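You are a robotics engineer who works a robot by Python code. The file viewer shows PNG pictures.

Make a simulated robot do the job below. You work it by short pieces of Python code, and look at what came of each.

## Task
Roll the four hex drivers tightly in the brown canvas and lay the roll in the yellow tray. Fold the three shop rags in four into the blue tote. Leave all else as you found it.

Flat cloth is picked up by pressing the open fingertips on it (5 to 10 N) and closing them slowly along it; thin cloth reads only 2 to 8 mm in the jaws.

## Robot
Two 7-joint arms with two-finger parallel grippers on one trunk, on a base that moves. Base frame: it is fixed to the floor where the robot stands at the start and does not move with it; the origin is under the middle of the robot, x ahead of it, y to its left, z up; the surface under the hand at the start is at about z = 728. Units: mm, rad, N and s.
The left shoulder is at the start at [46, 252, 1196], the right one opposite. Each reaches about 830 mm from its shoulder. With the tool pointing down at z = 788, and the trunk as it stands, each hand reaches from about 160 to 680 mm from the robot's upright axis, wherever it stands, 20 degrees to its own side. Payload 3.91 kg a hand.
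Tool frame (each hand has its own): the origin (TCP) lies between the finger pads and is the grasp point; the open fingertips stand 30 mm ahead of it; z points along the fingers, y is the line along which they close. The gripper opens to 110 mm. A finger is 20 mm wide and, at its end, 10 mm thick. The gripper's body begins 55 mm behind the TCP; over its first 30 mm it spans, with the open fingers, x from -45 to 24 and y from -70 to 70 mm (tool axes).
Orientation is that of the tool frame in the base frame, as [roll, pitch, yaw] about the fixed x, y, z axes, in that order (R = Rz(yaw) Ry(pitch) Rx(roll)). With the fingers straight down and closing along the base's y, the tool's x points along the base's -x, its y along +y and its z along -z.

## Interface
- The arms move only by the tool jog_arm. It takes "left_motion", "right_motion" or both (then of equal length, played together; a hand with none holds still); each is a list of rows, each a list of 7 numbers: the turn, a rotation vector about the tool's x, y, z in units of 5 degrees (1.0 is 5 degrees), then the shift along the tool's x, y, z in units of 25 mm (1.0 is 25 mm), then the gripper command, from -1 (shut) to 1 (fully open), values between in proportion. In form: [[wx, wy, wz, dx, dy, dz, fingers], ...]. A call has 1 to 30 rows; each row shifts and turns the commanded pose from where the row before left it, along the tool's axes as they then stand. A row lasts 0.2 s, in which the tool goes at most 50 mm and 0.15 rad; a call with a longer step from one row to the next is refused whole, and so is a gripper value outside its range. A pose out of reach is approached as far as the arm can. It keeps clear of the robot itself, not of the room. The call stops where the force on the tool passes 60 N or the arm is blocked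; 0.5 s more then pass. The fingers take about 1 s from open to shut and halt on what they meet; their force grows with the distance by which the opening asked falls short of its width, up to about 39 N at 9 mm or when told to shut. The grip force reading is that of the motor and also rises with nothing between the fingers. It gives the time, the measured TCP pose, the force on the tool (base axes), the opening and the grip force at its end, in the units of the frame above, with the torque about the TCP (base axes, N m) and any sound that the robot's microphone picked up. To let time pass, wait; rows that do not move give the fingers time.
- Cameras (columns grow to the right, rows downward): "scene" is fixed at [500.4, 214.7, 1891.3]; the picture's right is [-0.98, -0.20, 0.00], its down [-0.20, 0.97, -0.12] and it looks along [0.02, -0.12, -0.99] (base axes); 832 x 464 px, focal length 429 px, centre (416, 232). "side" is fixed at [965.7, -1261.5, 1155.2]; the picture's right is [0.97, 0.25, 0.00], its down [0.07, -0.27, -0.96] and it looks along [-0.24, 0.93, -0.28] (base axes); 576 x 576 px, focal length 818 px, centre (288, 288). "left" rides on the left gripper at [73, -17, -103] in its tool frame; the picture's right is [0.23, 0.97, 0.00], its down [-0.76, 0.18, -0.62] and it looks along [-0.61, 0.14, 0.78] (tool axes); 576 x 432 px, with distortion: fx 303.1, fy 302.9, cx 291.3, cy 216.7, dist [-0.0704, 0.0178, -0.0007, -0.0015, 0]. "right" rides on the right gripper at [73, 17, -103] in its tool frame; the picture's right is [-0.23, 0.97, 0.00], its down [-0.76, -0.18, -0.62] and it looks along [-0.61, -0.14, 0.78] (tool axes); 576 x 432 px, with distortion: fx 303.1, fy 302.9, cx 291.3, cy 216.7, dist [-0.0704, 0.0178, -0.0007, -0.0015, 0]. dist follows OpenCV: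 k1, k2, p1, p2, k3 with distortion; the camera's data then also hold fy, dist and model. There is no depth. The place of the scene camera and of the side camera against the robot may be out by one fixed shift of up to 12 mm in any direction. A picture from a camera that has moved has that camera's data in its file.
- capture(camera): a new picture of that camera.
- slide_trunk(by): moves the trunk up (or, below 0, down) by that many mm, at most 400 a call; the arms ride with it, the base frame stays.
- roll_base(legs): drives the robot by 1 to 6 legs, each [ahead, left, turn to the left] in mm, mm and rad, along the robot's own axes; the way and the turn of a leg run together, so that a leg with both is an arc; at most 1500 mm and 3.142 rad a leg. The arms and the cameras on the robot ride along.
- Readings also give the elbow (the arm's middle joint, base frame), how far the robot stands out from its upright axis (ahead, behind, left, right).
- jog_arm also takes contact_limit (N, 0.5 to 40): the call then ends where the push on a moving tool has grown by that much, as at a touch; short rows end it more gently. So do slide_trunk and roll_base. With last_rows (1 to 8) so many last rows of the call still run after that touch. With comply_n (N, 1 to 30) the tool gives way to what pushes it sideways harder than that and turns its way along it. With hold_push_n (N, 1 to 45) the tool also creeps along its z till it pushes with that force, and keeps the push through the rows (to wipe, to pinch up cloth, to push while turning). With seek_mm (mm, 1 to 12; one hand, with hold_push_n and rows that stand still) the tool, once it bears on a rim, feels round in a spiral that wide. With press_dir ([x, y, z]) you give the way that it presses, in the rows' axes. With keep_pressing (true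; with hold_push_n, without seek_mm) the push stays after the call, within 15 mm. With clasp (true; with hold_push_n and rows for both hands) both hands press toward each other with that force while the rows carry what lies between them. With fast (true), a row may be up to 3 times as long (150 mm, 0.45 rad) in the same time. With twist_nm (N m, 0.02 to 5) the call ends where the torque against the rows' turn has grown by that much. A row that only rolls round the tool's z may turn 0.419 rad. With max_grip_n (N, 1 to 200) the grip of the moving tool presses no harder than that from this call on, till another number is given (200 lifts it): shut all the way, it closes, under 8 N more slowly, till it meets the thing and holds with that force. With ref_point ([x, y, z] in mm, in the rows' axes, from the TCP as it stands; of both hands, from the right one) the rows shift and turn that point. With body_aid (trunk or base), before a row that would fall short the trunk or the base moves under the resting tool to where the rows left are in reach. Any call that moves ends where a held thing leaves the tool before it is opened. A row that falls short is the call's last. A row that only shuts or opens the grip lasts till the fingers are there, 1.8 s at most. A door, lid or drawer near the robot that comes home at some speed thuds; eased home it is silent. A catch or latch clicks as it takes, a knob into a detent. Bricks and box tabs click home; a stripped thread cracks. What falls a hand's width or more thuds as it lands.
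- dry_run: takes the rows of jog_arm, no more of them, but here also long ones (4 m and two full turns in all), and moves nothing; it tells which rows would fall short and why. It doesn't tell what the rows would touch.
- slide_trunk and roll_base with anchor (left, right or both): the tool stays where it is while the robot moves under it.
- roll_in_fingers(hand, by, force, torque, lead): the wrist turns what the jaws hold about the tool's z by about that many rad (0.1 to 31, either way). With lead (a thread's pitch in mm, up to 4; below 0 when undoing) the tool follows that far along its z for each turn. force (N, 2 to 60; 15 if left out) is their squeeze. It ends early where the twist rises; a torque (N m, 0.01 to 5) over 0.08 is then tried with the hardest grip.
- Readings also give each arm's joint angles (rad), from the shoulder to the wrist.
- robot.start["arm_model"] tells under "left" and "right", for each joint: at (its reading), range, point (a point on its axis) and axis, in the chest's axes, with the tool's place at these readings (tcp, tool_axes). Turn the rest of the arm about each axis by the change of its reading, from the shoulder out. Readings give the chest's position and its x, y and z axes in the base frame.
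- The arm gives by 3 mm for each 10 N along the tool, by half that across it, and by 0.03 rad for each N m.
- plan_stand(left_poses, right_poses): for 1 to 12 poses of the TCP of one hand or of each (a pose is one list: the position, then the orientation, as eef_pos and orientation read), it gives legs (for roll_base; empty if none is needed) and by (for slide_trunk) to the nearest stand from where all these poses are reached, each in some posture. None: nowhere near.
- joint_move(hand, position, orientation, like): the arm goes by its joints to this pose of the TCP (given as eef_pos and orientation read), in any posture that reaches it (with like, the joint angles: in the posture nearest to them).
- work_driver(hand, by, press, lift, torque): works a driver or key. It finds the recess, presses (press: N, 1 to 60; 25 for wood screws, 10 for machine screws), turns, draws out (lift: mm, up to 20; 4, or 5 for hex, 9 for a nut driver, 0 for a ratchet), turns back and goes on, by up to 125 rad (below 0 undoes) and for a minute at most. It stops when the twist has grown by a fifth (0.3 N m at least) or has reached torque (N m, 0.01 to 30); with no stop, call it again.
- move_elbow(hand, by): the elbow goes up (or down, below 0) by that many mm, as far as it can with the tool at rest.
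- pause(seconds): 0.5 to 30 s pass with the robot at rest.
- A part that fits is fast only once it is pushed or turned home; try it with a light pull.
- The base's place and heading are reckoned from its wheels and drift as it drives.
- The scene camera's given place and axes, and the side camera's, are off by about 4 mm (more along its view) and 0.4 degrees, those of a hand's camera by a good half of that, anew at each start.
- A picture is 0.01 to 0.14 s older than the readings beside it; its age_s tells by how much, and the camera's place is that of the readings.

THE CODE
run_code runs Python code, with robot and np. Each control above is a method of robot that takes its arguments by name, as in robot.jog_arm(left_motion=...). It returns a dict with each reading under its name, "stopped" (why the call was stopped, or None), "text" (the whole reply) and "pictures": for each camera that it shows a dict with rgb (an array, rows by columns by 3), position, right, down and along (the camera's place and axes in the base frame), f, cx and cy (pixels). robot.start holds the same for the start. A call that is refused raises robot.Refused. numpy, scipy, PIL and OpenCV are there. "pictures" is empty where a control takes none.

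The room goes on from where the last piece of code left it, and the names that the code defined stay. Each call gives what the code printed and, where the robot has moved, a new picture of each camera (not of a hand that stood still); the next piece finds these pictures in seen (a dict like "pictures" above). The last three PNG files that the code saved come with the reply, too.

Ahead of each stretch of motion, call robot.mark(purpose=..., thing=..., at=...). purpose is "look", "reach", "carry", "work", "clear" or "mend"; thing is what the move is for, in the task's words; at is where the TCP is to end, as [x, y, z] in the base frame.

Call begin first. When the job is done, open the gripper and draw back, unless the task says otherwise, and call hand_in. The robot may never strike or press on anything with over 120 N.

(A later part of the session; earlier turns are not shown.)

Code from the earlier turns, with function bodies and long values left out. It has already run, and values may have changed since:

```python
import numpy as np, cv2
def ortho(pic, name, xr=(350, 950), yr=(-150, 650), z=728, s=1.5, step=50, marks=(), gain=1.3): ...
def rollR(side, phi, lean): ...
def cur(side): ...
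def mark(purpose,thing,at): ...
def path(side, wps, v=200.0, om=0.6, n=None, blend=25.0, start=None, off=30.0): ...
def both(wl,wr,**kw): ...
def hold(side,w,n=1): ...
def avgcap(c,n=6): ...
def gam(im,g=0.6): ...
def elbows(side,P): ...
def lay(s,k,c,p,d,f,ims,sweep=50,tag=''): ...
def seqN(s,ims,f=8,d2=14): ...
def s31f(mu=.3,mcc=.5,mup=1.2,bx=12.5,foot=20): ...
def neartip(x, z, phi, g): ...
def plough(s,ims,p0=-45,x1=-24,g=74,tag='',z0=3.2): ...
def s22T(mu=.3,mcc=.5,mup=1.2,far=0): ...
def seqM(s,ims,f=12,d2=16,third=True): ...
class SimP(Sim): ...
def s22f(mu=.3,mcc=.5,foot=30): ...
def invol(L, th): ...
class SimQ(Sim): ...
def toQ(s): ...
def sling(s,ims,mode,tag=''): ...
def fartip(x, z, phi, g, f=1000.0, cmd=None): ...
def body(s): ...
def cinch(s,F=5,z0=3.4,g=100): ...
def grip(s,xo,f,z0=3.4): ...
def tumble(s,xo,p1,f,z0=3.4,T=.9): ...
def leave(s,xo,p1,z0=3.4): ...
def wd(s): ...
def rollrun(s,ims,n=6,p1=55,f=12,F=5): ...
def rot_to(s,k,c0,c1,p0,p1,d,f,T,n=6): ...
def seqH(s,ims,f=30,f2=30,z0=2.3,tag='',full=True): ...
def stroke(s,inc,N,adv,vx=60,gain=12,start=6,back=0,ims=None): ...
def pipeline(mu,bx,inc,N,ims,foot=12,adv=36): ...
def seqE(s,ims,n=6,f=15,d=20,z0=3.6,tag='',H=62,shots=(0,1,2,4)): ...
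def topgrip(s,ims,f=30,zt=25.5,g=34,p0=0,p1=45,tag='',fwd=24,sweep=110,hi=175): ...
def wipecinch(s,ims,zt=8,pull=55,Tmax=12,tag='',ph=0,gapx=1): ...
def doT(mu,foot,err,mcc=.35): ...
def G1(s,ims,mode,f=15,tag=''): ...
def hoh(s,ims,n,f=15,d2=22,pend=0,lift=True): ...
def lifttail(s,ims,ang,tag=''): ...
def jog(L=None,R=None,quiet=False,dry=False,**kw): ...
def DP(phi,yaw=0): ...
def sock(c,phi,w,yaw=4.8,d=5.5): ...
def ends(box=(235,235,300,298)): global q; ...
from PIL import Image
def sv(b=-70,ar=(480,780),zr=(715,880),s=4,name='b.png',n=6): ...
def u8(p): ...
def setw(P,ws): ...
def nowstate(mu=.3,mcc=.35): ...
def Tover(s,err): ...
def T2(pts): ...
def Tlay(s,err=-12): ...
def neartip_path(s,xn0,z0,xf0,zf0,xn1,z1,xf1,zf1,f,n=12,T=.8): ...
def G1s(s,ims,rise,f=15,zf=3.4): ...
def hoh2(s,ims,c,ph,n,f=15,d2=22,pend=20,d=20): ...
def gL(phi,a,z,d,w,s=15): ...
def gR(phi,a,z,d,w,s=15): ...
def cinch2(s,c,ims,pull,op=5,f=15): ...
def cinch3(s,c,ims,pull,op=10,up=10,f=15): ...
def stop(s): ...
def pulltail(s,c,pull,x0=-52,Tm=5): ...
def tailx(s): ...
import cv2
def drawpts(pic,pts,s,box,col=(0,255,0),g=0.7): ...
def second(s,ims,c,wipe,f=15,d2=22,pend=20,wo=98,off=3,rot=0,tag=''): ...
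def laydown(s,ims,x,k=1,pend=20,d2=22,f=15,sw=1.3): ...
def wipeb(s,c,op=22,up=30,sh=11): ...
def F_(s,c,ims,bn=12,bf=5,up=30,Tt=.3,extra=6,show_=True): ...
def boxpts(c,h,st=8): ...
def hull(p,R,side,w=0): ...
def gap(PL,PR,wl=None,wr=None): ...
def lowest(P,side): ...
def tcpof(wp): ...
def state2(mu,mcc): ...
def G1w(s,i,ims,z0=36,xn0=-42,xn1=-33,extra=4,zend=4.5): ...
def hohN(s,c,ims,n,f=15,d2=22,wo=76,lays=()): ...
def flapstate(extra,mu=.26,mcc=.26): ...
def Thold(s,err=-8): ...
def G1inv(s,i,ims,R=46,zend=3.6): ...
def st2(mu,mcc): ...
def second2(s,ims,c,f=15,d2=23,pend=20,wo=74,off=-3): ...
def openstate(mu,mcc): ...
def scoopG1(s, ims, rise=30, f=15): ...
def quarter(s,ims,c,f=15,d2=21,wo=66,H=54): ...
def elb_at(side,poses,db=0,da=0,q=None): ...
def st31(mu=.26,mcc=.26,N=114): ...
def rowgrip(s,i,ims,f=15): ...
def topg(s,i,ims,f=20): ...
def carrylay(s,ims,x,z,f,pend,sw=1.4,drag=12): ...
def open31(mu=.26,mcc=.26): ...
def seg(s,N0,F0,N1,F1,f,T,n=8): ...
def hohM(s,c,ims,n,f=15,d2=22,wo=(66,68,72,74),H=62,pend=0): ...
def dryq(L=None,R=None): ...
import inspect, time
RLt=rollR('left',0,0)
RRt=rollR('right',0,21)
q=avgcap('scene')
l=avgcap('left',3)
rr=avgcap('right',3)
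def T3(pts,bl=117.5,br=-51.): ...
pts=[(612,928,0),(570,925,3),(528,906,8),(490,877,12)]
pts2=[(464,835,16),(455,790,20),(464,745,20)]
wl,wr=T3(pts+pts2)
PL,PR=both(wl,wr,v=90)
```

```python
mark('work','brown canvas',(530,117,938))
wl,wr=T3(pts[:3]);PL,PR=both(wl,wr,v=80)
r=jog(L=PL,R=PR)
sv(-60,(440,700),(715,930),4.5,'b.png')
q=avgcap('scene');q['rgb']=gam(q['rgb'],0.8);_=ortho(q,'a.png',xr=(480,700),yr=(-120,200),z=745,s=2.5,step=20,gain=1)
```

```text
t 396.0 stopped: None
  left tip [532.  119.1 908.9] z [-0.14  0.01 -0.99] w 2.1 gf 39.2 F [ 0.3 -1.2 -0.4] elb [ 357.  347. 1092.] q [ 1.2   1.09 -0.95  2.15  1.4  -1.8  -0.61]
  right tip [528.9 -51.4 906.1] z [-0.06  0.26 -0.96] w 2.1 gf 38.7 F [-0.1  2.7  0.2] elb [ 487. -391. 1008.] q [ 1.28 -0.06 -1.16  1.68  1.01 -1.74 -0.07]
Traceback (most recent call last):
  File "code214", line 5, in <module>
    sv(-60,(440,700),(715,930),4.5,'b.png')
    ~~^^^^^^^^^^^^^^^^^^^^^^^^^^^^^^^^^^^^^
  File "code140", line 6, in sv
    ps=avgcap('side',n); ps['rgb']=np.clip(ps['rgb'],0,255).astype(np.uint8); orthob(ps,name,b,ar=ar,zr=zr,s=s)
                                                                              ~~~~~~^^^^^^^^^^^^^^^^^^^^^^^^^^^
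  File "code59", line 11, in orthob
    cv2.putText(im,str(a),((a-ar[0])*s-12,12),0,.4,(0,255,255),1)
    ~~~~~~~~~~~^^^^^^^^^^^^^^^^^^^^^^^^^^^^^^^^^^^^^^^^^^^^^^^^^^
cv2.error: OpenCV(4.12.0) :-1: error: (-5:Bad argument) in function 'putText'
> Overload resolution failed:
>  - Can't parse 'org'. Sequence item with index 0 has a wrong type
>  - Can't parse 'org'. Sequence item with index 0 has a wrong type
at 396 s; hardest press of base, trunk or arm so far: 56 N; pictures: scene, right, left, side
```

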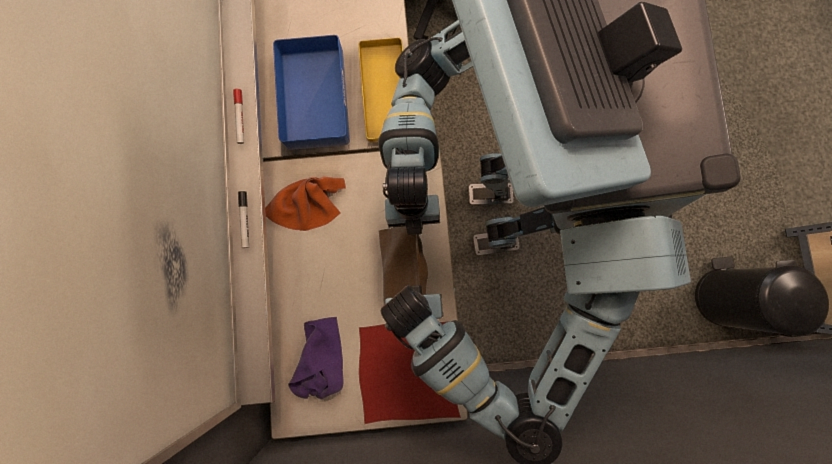

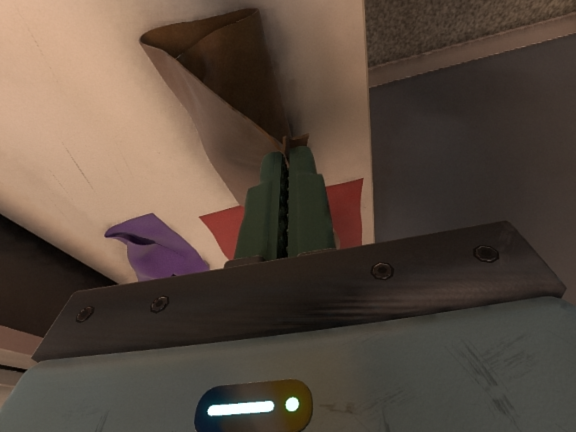

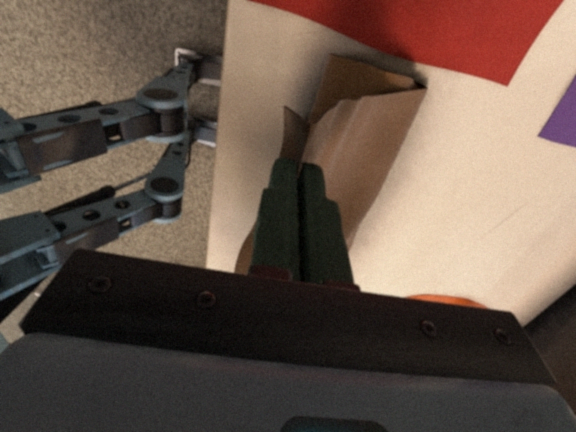

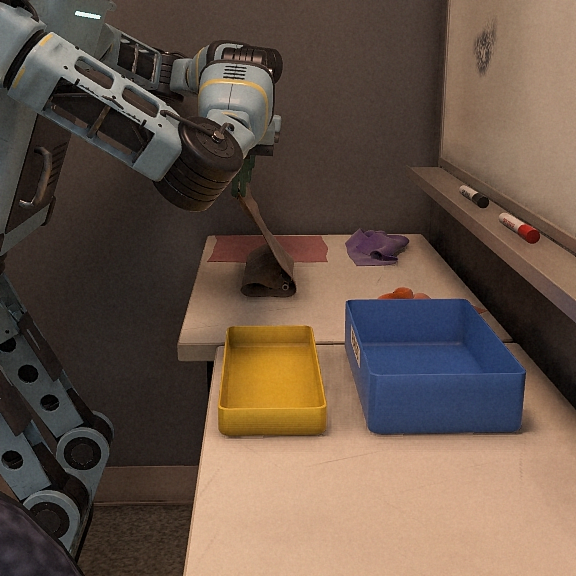

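```python
sv(-60,(460,680),(715,900),5,'b.png',n=10)
im=np.array(Image.open('b.png'));Image.fromarray(gam(im,0.6)).save('b.png')
q=avgcap('scene');q['rgb']=gam(q['rgb'],0.8);_=ortho(q,'a.png',xr=(480,700),yr=(-120,200),z=745,s=2.5,step=20,gain=1)
l=avgcap('left',3);rr=avgcap('right',3)
Image.fromarray(np.hstack([cv2.resize(gam(l['rgb'][20:260,220:480],.6),None,fx=3,fy=3,interpolation=cv2.INTER_CUBIC),cv2.resize(gam(rr['rgb'][0:240,100:360],.6),None,fx=3,fy=3,interpolation=cv2.INTER_CUBIC)])).save('c.png')
```

```text
at 396 s; hardest press of base, trunk or arm so far: 56 N; pictures: b.png, a.png, c.png
```

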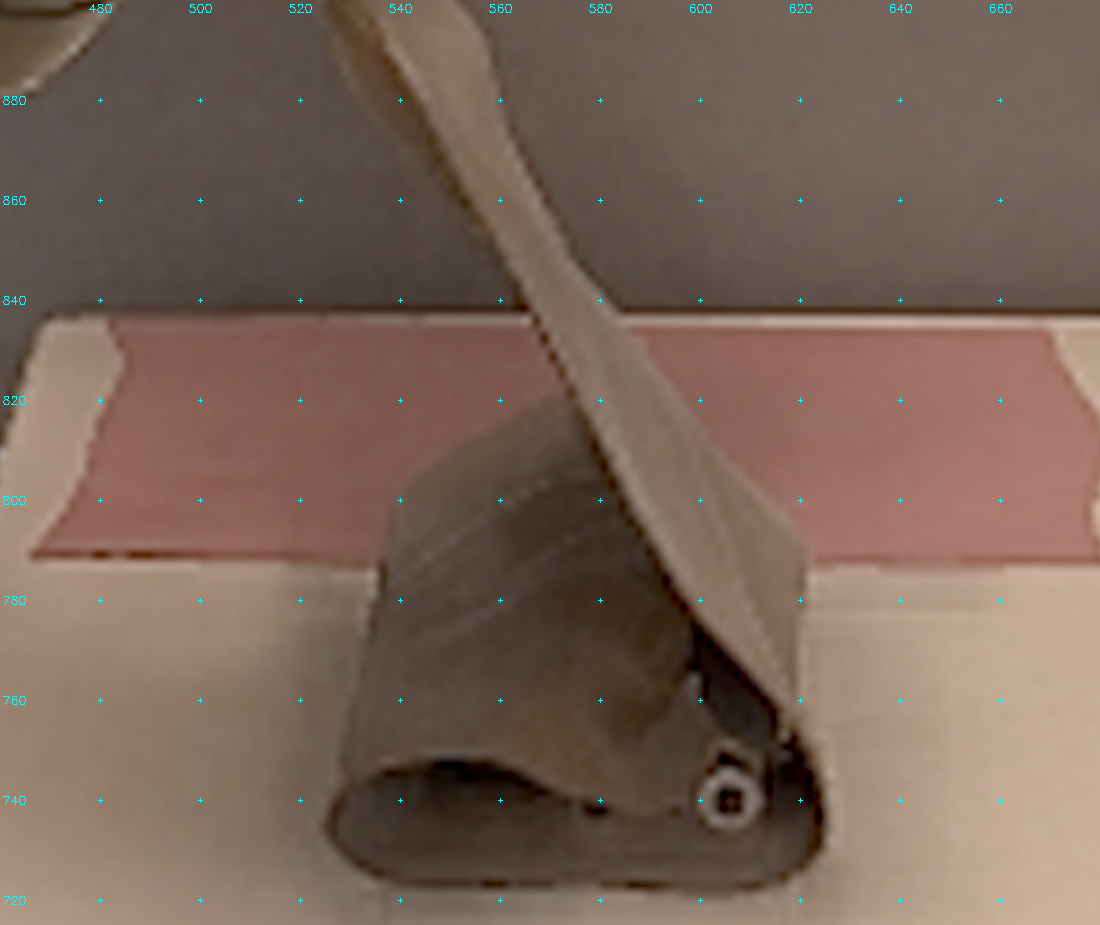

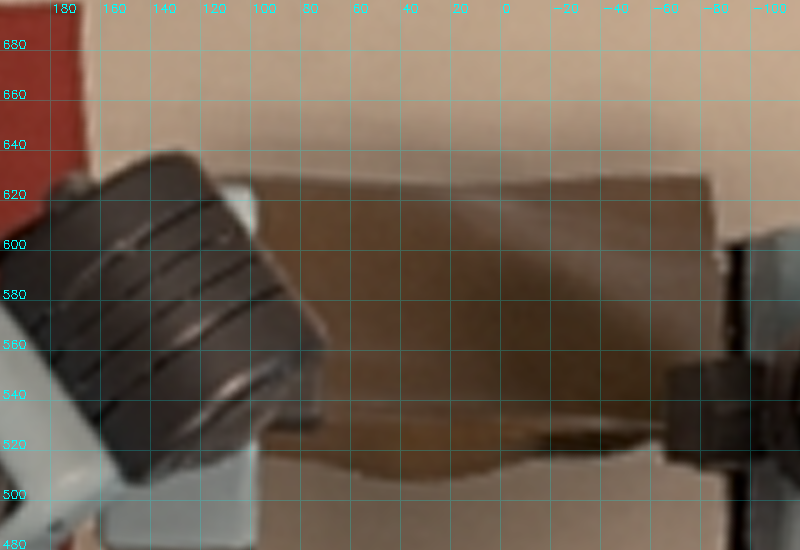

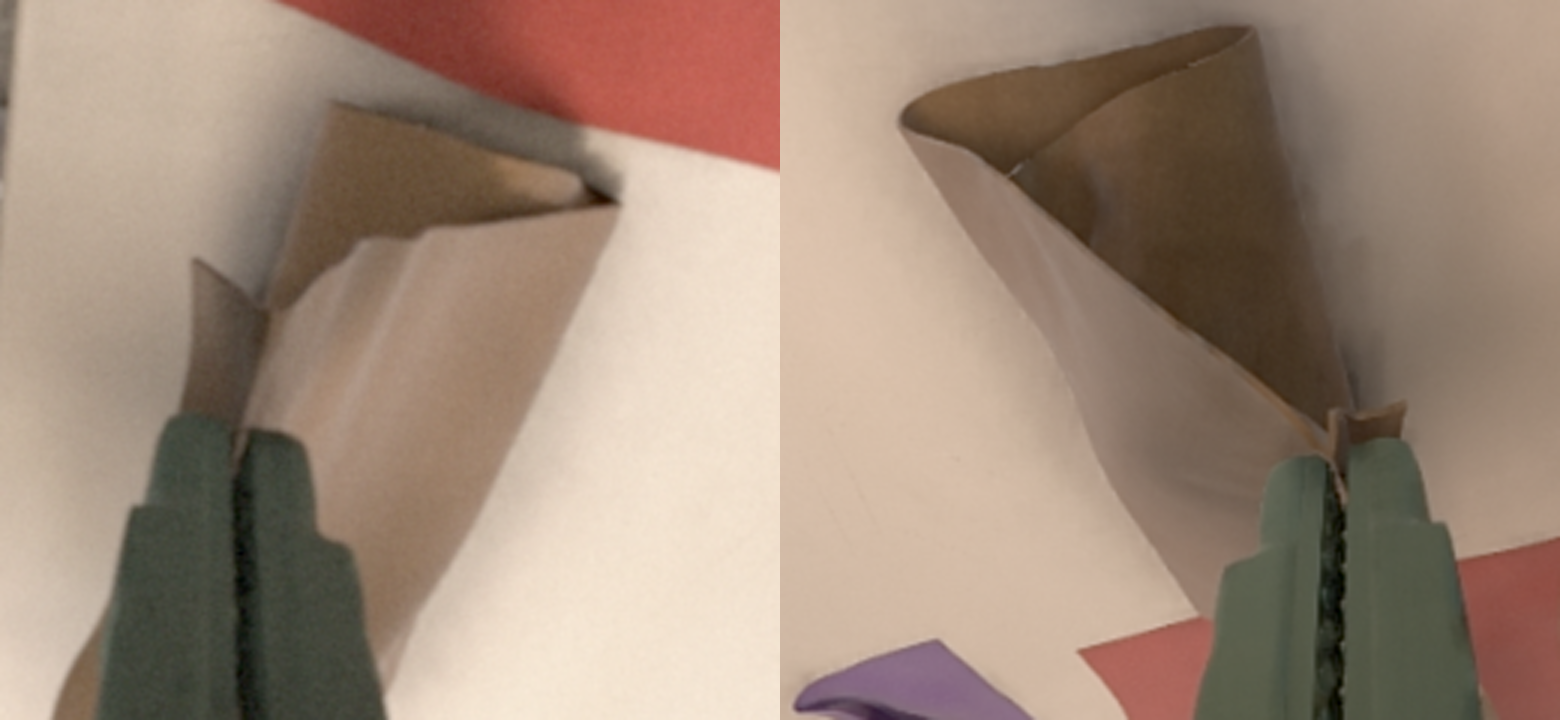

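```python
mark('work','brown canvas',(476,117,778))
wl,wr=T3([(490,876,12),(465,835,16),(456,790,20),(462,748,20)],bl=117.5,br=-50);PL,PR=both(wl,wr,v=80)
print(lowest(PL,'left')[-2:],lowest(PR,'right')[-2:])
r=jog(L=PL,R=PR)
def svg(b=-60,ar=(440,680),zr=(715,840),s=6,name='b.png',g=0.6):
    sv(b,ar,zr,s,name,n=10);im=np.array(Image.open(name));Image.fromarray(gam(im,g)).save(name)
svg()
q=avgcap('scene');q['rgb']=gam(q['rgb'],0.8);_=ortho(q,'a.png',xr=(420,700),yr=(-120,200),z=745,s=2.5,step=20,gain=1)
l=avgcap('left',3);rr=avgcap('right',3)
Image.fromarray(np.hstack([gam(l['rgb'],.7),gam(rr['rgb'],.7)])).resize((1728,648),Image.LANCZOS).save('c.png')
```

```text
[756.  748.4] [751.3 743.7]
t 399.1 stopped: None
  left tip [464.9 117.1 752. ] z [-0.34 -0.01 -0.94] w 2.1 gf 39.3 F [ 0.5 -0.4  0.1] elb [ 332.  333. 1037.] q [ 0.93  1.02 -1.11  1.96  1.24 -1.59 -0.71]
  right tip [462.  -52.  747.8] z [-0.17  0.26 -0.95] w 2.1 gf 38.7 F [-0.4  1.6  0.3] elb [ 427. -408.  939.] q [ 1.02 -0.01 -1.35  1.56  0.88 -1.48 -0.16]
at 399 s; hardest press of base, trunk or arm so far: 56 N; pictures: scene, right, left, side, b.png, a.png, c.png
```

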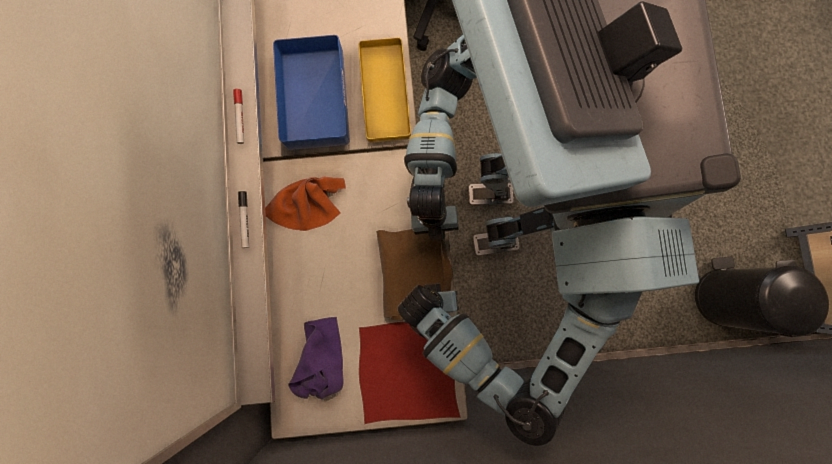

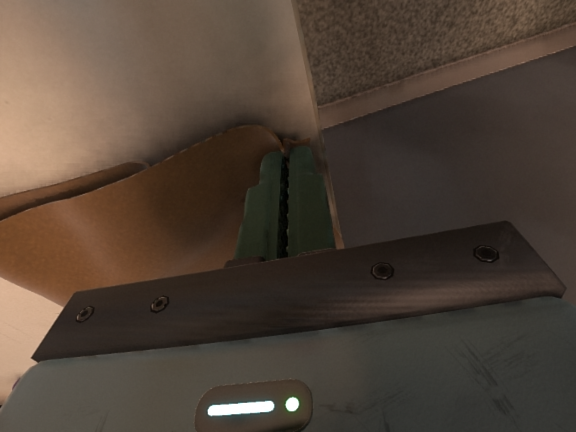

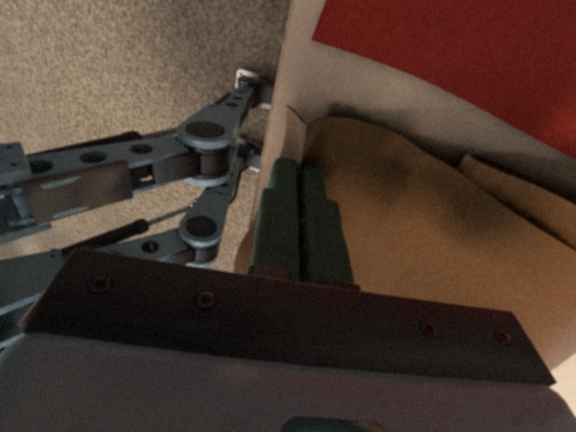

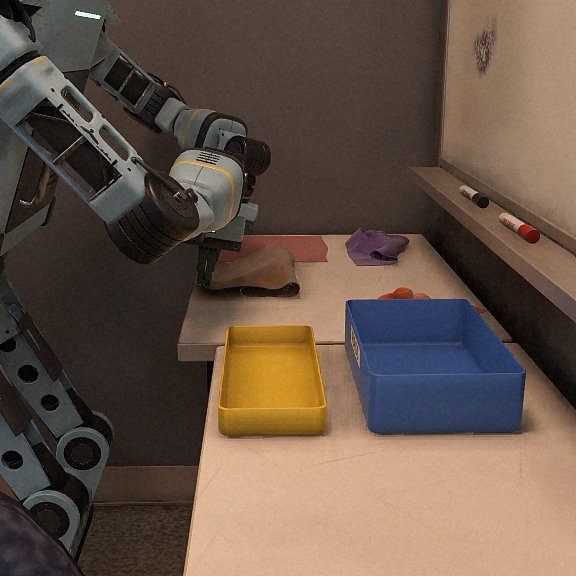

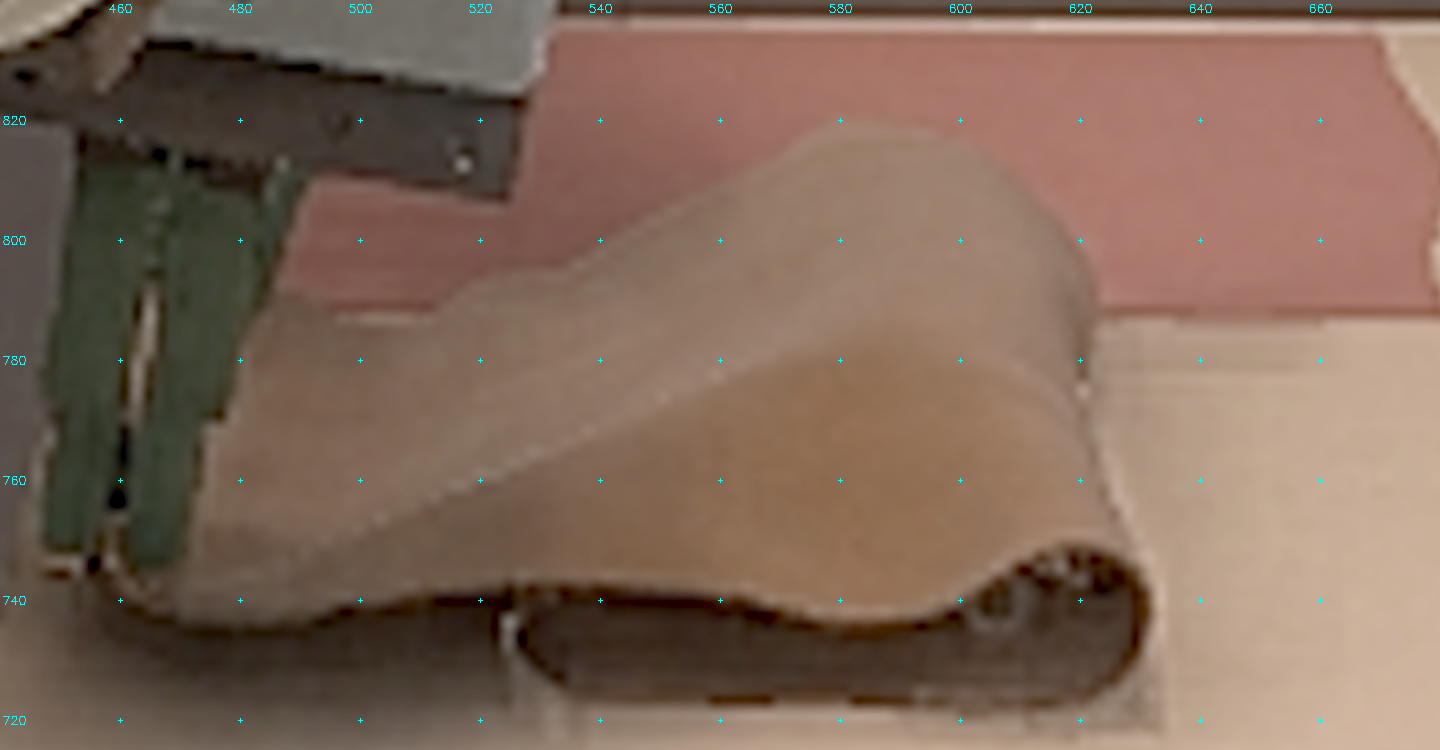

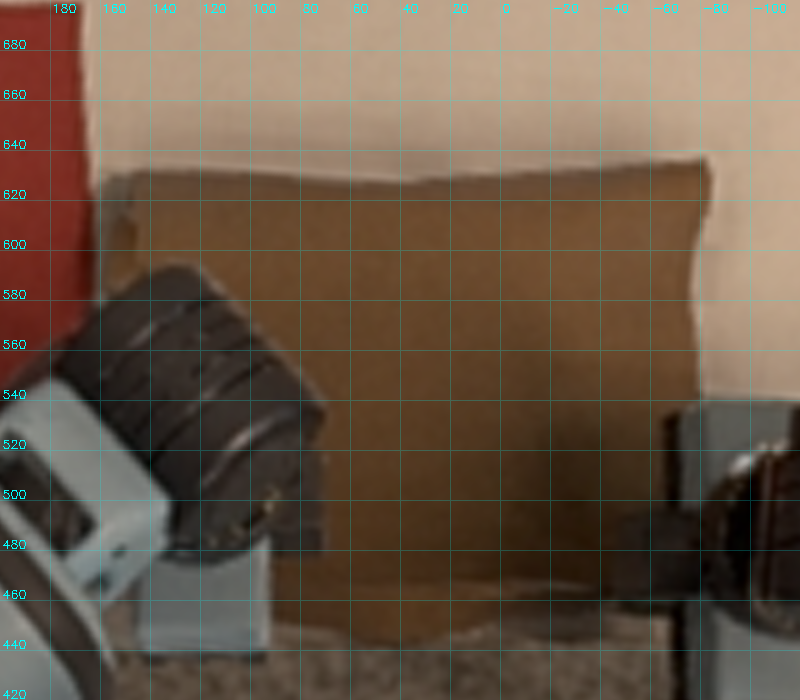

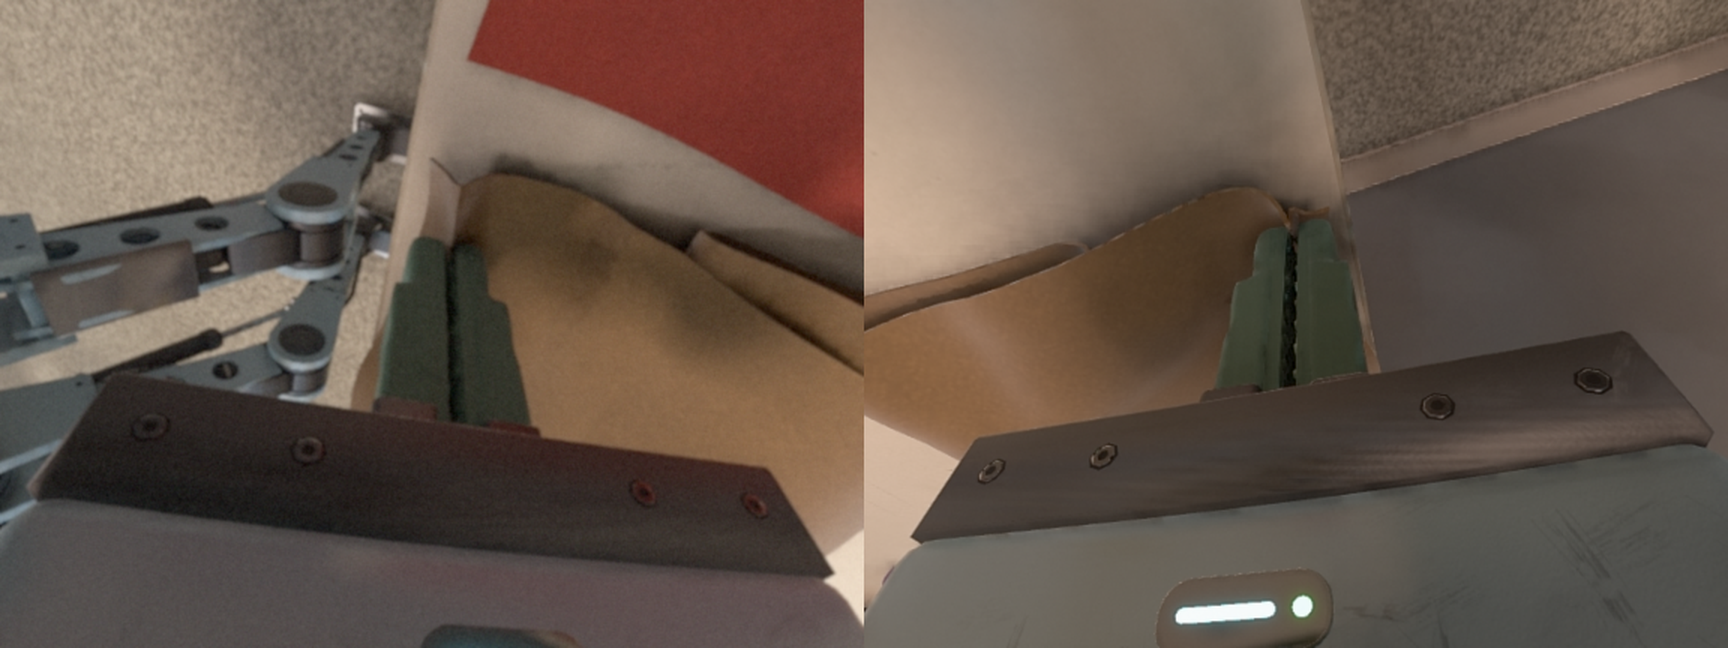

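```python
def stnow(mu=.26,mcc=.26):
    s=SimP(mu,mu,mu_cc=mcc,mu_t=.26);s.H[:,0]=1000
    s.c=np.array([0+12.5j,24.4+12.5j,-24.4+12.5j,12.2+33.6j])
    P=np.array([[36,28],[20,46],[4,46],[-36,25],[-48,18],[-50,8],[-40,1],[33,1],[43,11],[40,30],[22,49],[3,49],[-120,3],[-400,1.5]],float)
    L=np.r_[0,np.cumsum(np.linalg.norm(np.diff(P,axis=0),axis=1))];u=np.arange(s.n)*s.h
    s.x=np.interp(u,L,P[:,0])+1j*np.interp(u,L,P[:,1]);s.v[:]=0
    s.pin=None;s.go(.25);return s,u[-1]-L[7]
t0=time.time();s,tl=stnow();print(tl,s.n,s.h,time.time()-t0,s.x[-1])
Image.fromarray(s.img(0,'now')).save('a.png')
```

```text
257.44234421774024 114 4.0 0.7120316028594971 (-167.72196349768043+1.0102062914104946j)
at 399 s; hardest press of base, trunk or arm so far: 56 N; pictures: a.png
```

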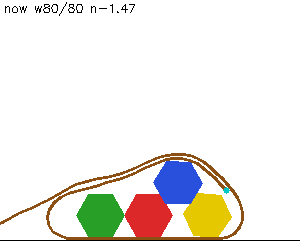

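```python
import copy
def stnow(mu=.26,mcc=.26):
    s=SimP(mu,mu,mu_cc=mcc,mu_t=.26);s.H[:,0]=1000
    s.c=np.array([0+12.5j,24.4+12.5j,-24.4+12.5j,12.2+33.6j])
    P=np.array([[39.5,13],[36,28],[20,46],[4,46],[-36,25],[-48,18],[-50,8],[-40,1],[33,1],[44,8],[42,30],[22,49],[3,49],[-120,3],[-400,1.5]],float)
    L=np.r_[0,np.cumsum(np.linalg.norm(np.diff(P,axis=0),axis=1))];u=np.arange(s.n)*s.h
    s.x=np.interp(u,L,P[:,0])+1j*np.interp(u,L,P[:,1]);s.v[:]=0
    s.pin=None;s.go(.25);return s
def rowgrip2(s,ims,f=15,xn=-57,xf=48,zt=4.5):
    s.H[0,:6]=((xn+xf)/2,40,0,xf-xn,xf-xn,f);s.Hv[:]=0
    s.go(.4,A=((xn+xf)/2,zt,0,xf-xn,f));s.go(.9,A=(0,zt,0,0,f));stop(s);ims.append(s.img(0,f'row {f}N'));return 0,zt
t0=time.time();rows=[]
s0=stnow()
for f in (12,25):
    s1=copy.deepcopy(s0);ims=[];x,z=rowgrip2(s1,ims,f)
    for pend in (0,30):
        s=copy.deepcopy(s1);carrylay(s,ims,x,z,f,pend)
    rows.append(np.hstack(ims))
Image.fromarray(np.vstack(rows)).save('a.png');print(time.time()-t0)
```

```text
37.20192885398865
at 399 s; hardest press of base, trunk or arm so far: 56 N; pictures: a.png
```

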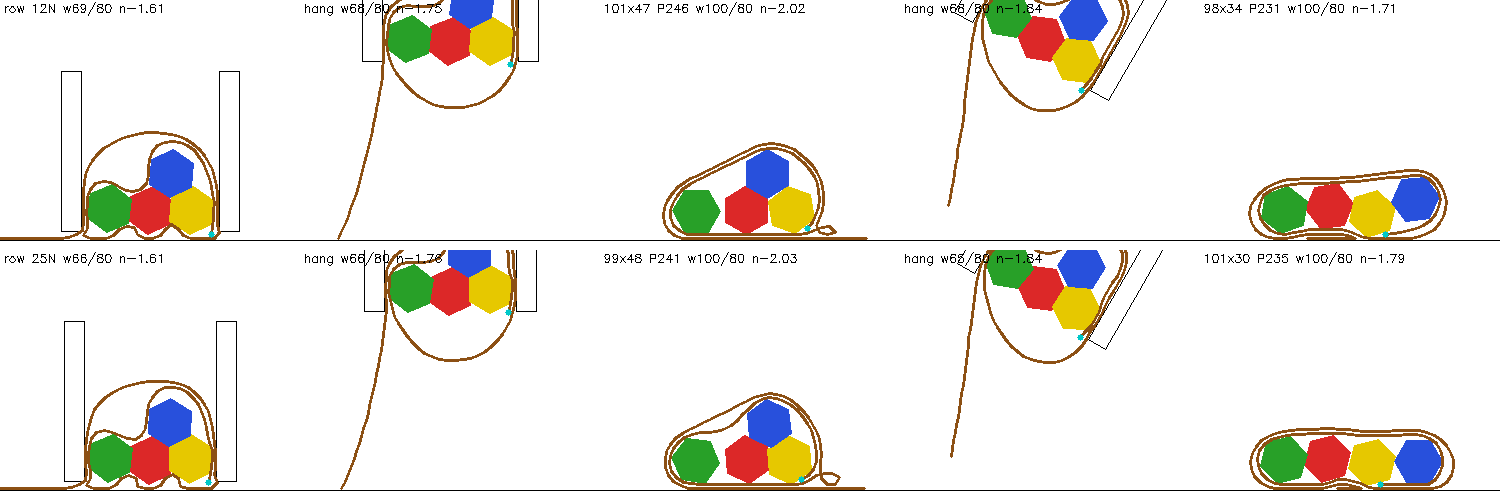

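```python
t0=time.time();rows=[]
for xn,zt in ((-50,6),(-43,7)):
    s1=copy.deepcopy(s0);ims=[];x,z=rowgrip2(s1,ims,18,xn=xn,xf=46,zt=zt)
    for pend,sw,dr in ((0,1.2,0),(0,1.4,12),(12,1.2,0),(12,1.4,12)):
        s=copy.deepcopy(s1);im2=[];carrylay(s,im2,x,z,18,pend,sw,dr)
        if len(ims)==1: ims.append(im2[0])
        ims.append(im2[1])
    rows.append(np.hstack(ims))
Image.fromarray(np.vstack(rows)).save('a.png');print(time.time()-t0)
```

```text
90.09437561035156
at 399 s; hardest press of base, trunk or arm so far: 56 N; pictures: a.png
```

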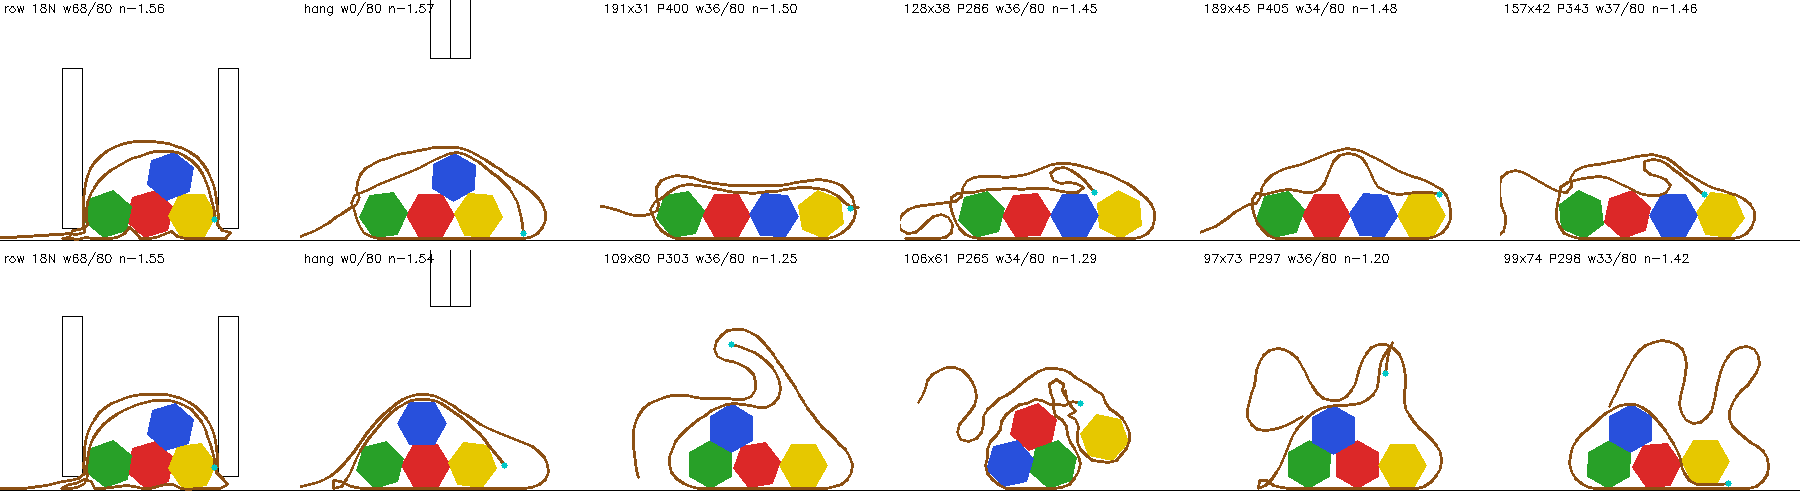

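```python
t0=time.time();rows=[]
for xn,zt,f in ((-54,3.8,18),(-54,3.8,39)):
    s1=copy.deepcopy(s0);ims=[];x,z=rowgrip2(s1,ims,f,xn=xn,xf=50,zt=zt)
    for pend,sw,dr in ((0,1.15,0),(0,1.4,12),(12,1.15,0),(12,1.4,12)):
        s=copy.deepcopy(s1);im2=[];carrylay(s,im2,x,z,f,pend,sw,dr)
        if len(ims)==1: ims.append(im2[0])
        ims.append(im2[1])
    rows.append(np.hstack(ims))
Image.fromarray(np.vstack(rows)).save('a.png');print(time.time()-t0)
```

```text
62.844497203826904
at 399 s; hardest press of base, trunk or arm so far: 56 N; pictures: a.png
```

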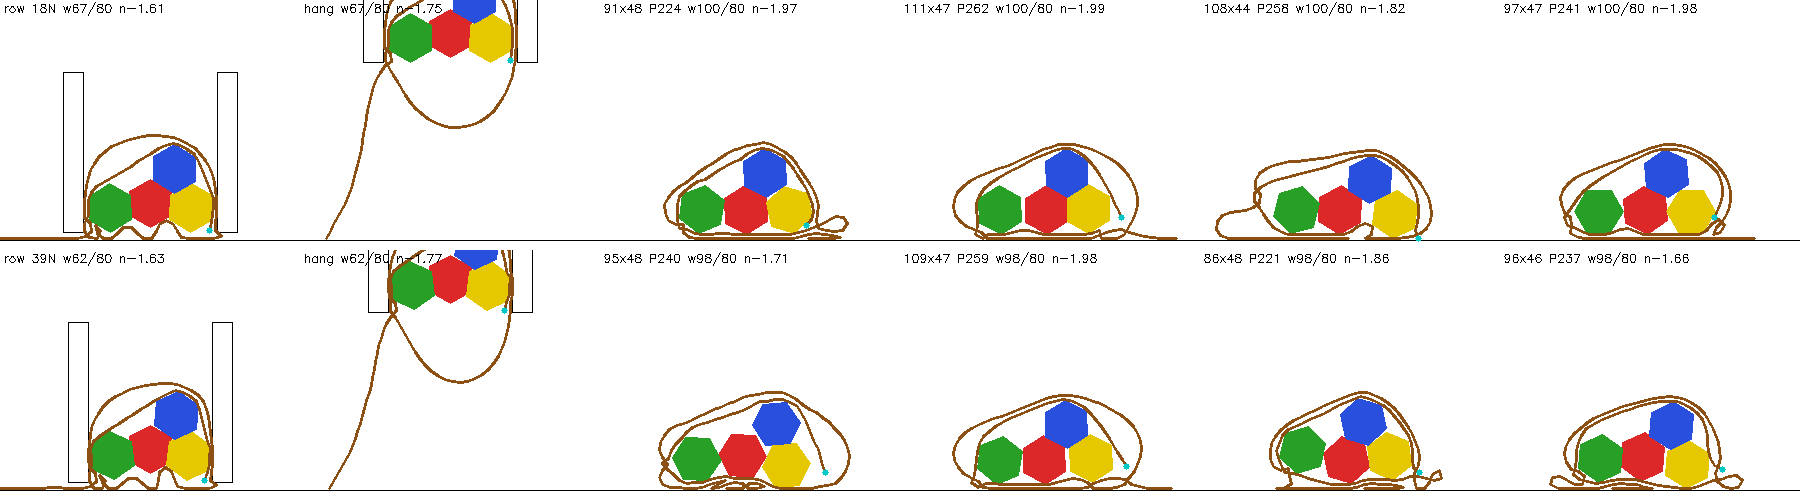

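```python
mark('clear','brown canvas',(470,117,790))
pL,RLc=cur('left');pR,RRc=cur('right')
r=jog(L=[(pL,RLc,22),(pL+np.array([0,0,2.]),RLc,22)],R=[(pR,RRc,22),(pR+np.array([0,0,2.]),RRc,22)],quiet=True)
RG=rollR('right',0,12)
wl=[((472,119,785),rollR('left',18,0),26),((540,150,835),rollR('left',5,0),40)]
wr=[((468,-50,785),rollR('right',8,15),30),((530,5,812),rollR('right',3,13),80),((577,42,798),RG,103)]
PL,PR=both(wl,wr,v=140,blend=20)
print(gap(PL,PR),elbows('left',PL)[:,1].round());print(dryq(PL,PR))
mark('reach','roll of brown canvas',(577,36,827))
r=jog(L=PL,R=PR)
svg()
q=avgcap('scene');q['rgb']=gam(q['rgb'],0.8);_=ortho(q,'a.png',xr=(420,700),yr=(-120,200),z=740,s=2.5,step=20,gain=1)
l=avgcap('left',3);rr=avgcap('right',3)
Image.fromarray(np.hstack([gam(l['rgb'],.7),gam(rr['rgb'],.7)])).resize((1728,648),Image.LANCZOS).save('c.png')
```

```text
[103.  99.  87.  75.  63.  52.  44.  41.] [335. 339. 342. 346. 349. 351. 354. 355.]
right hand would fall short: row 7 (row 7: the arm would meet the robot's body; short by 17.0 mm and 0.017 rad; no clear posture reaches the last pose from here; it does with the base 71.0 mm ahead and 71.0 to the left; it does with the tool turned by [0.244, 0.07, 0.0] rad about the base axes; with body_aid the robot looks for a place from which the rows are in reach)
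t 402.1 stopped: None
  left tip [533.9 146.7 830.5] z [-0.12  0.   -0.99] w 39.3 gf 0.1 F [0.6 0.9 0.1] elb [ 331.  352. 1077.] q [ 1.04  1.12 -0.99  2.05  1.24 -1.6  -0.75]
  right tip [554.5  23.5 805. ] z [-0.02  0.21 -0.98] w 98.3 gf 0.0 F [-0.4  0.5  0.4] elb [ 460. -315. 1006.] q [ 1.24 -0.3  -1.29  1.15  0.85 -1.48 -0.26]
at 402 s; hardest press of base, trunk or arm so far: 56 N; pictures: scene, right, left, side, b.png, a.png, c.png
```

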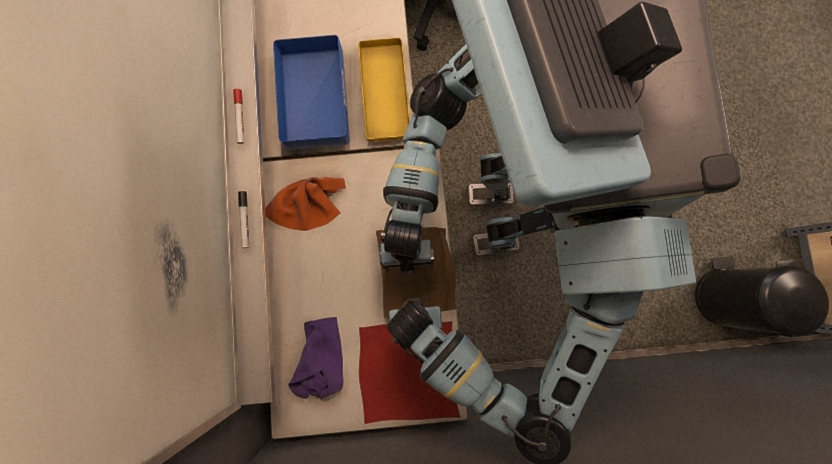

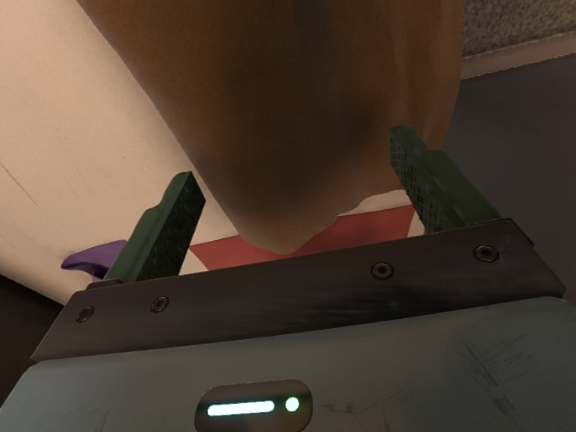

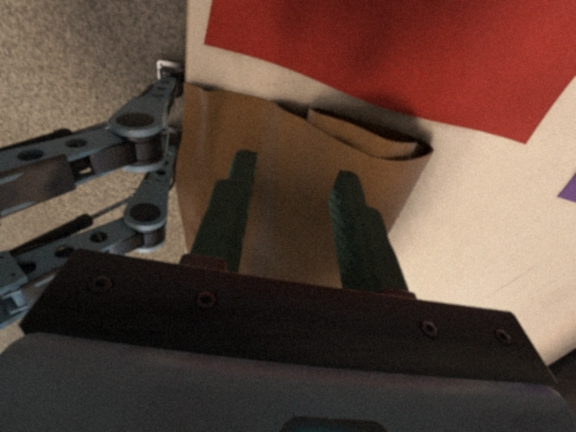

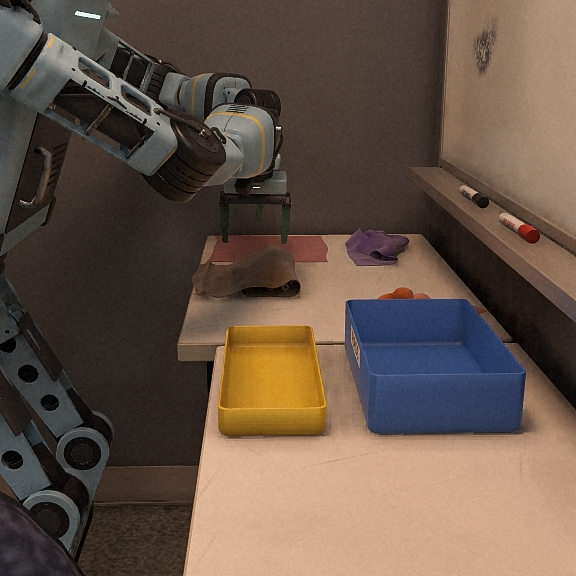

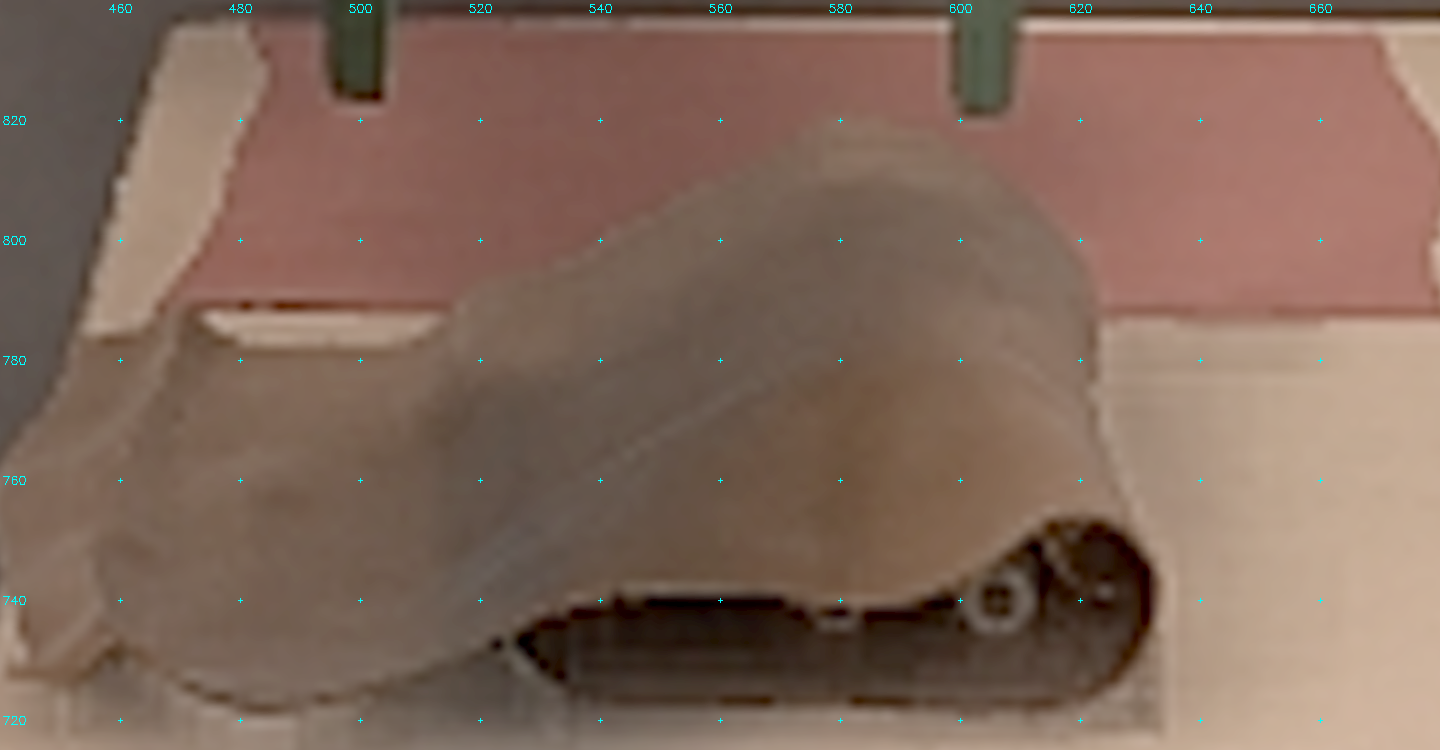

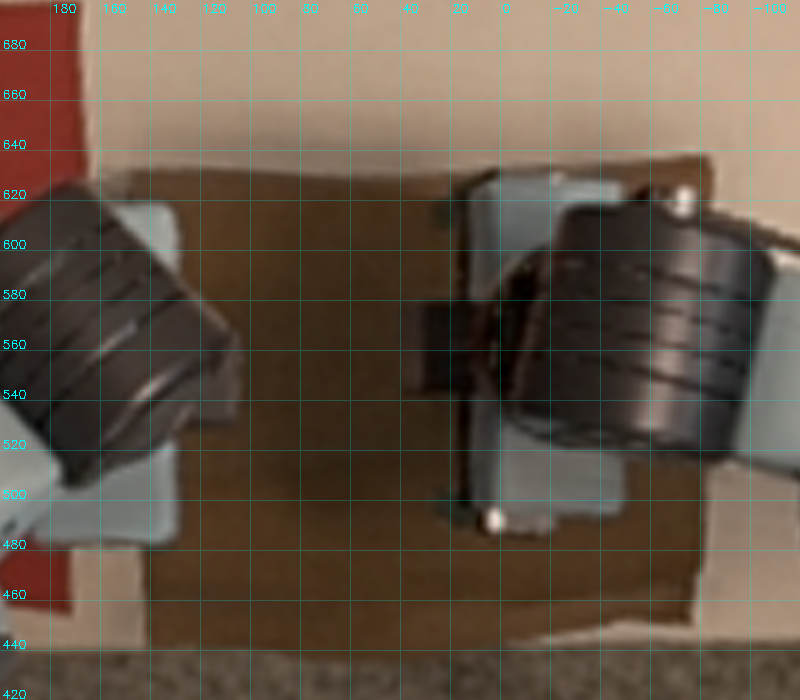

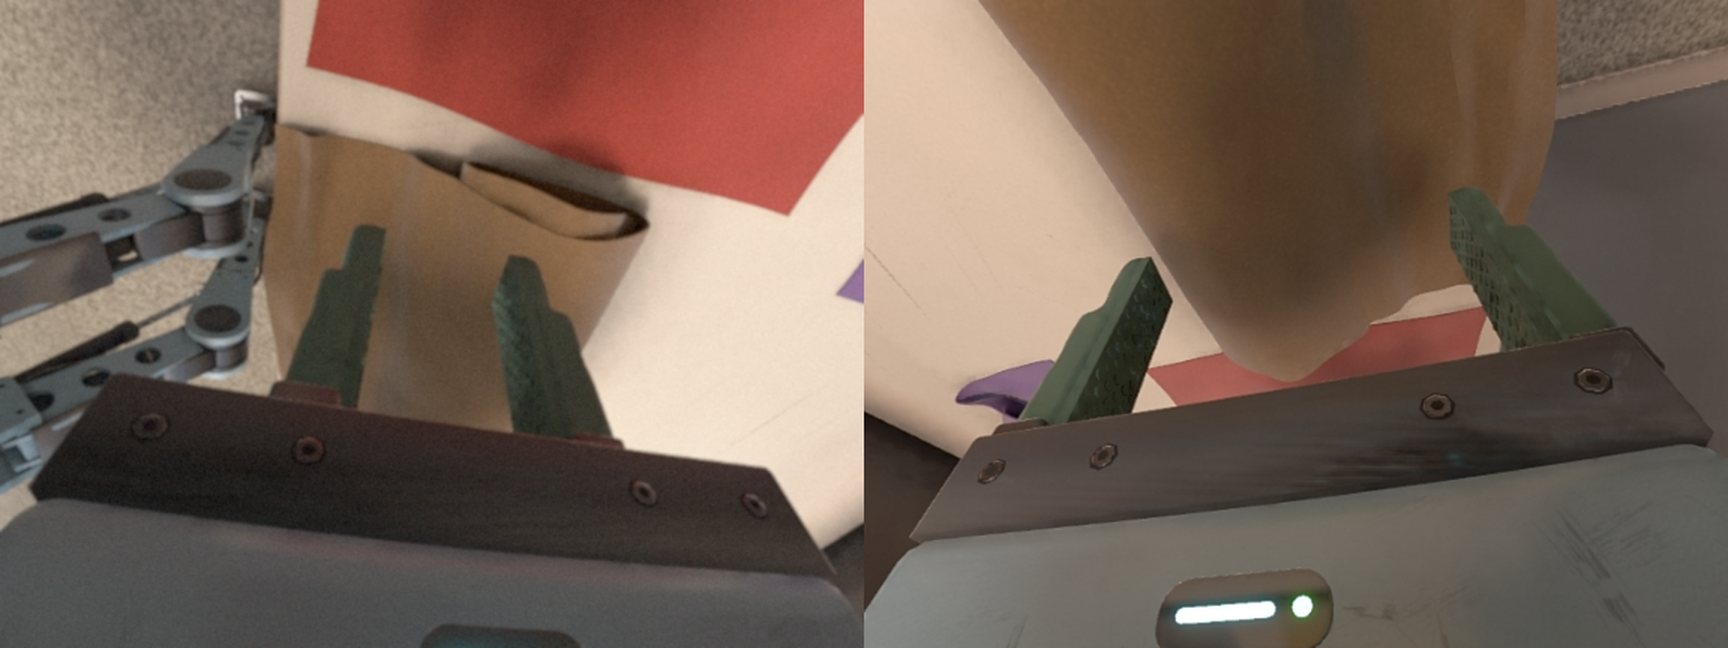

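```python
for ln,b in ((16,36),(20,36),(20,42),(24,42),(28,42)):
    RG=rollR('right',0,ln)
    P=path('right',[((577,b,792),RG,103),((577,b,732),RG,103),((582,b,732),RG,70),((582,b,790),RG,70)],v=120,blend=5)
    print(ln,b,dryq(None,P)[:170])
```

```text
16 36 right hand would fall short: row 4, 5 (row 4: the arm would meet the robot's body; short by 22.0 mm and 0.0 rad; another posture of the arm reaches the last pose; with bo
20 36 every row is in reach
20 42 right hand would fall short: row 5 (row 5: the arm would meet the robot's body; short by 8.0 mm and 0.0 rad; another posture of the arm reaches the last pose; with body_a
24 42 every row is in reach
28 42 every row is in reach
at 402 s; hardest press of base, trunk or arm so far: 56 N; pictures: scene, side
```

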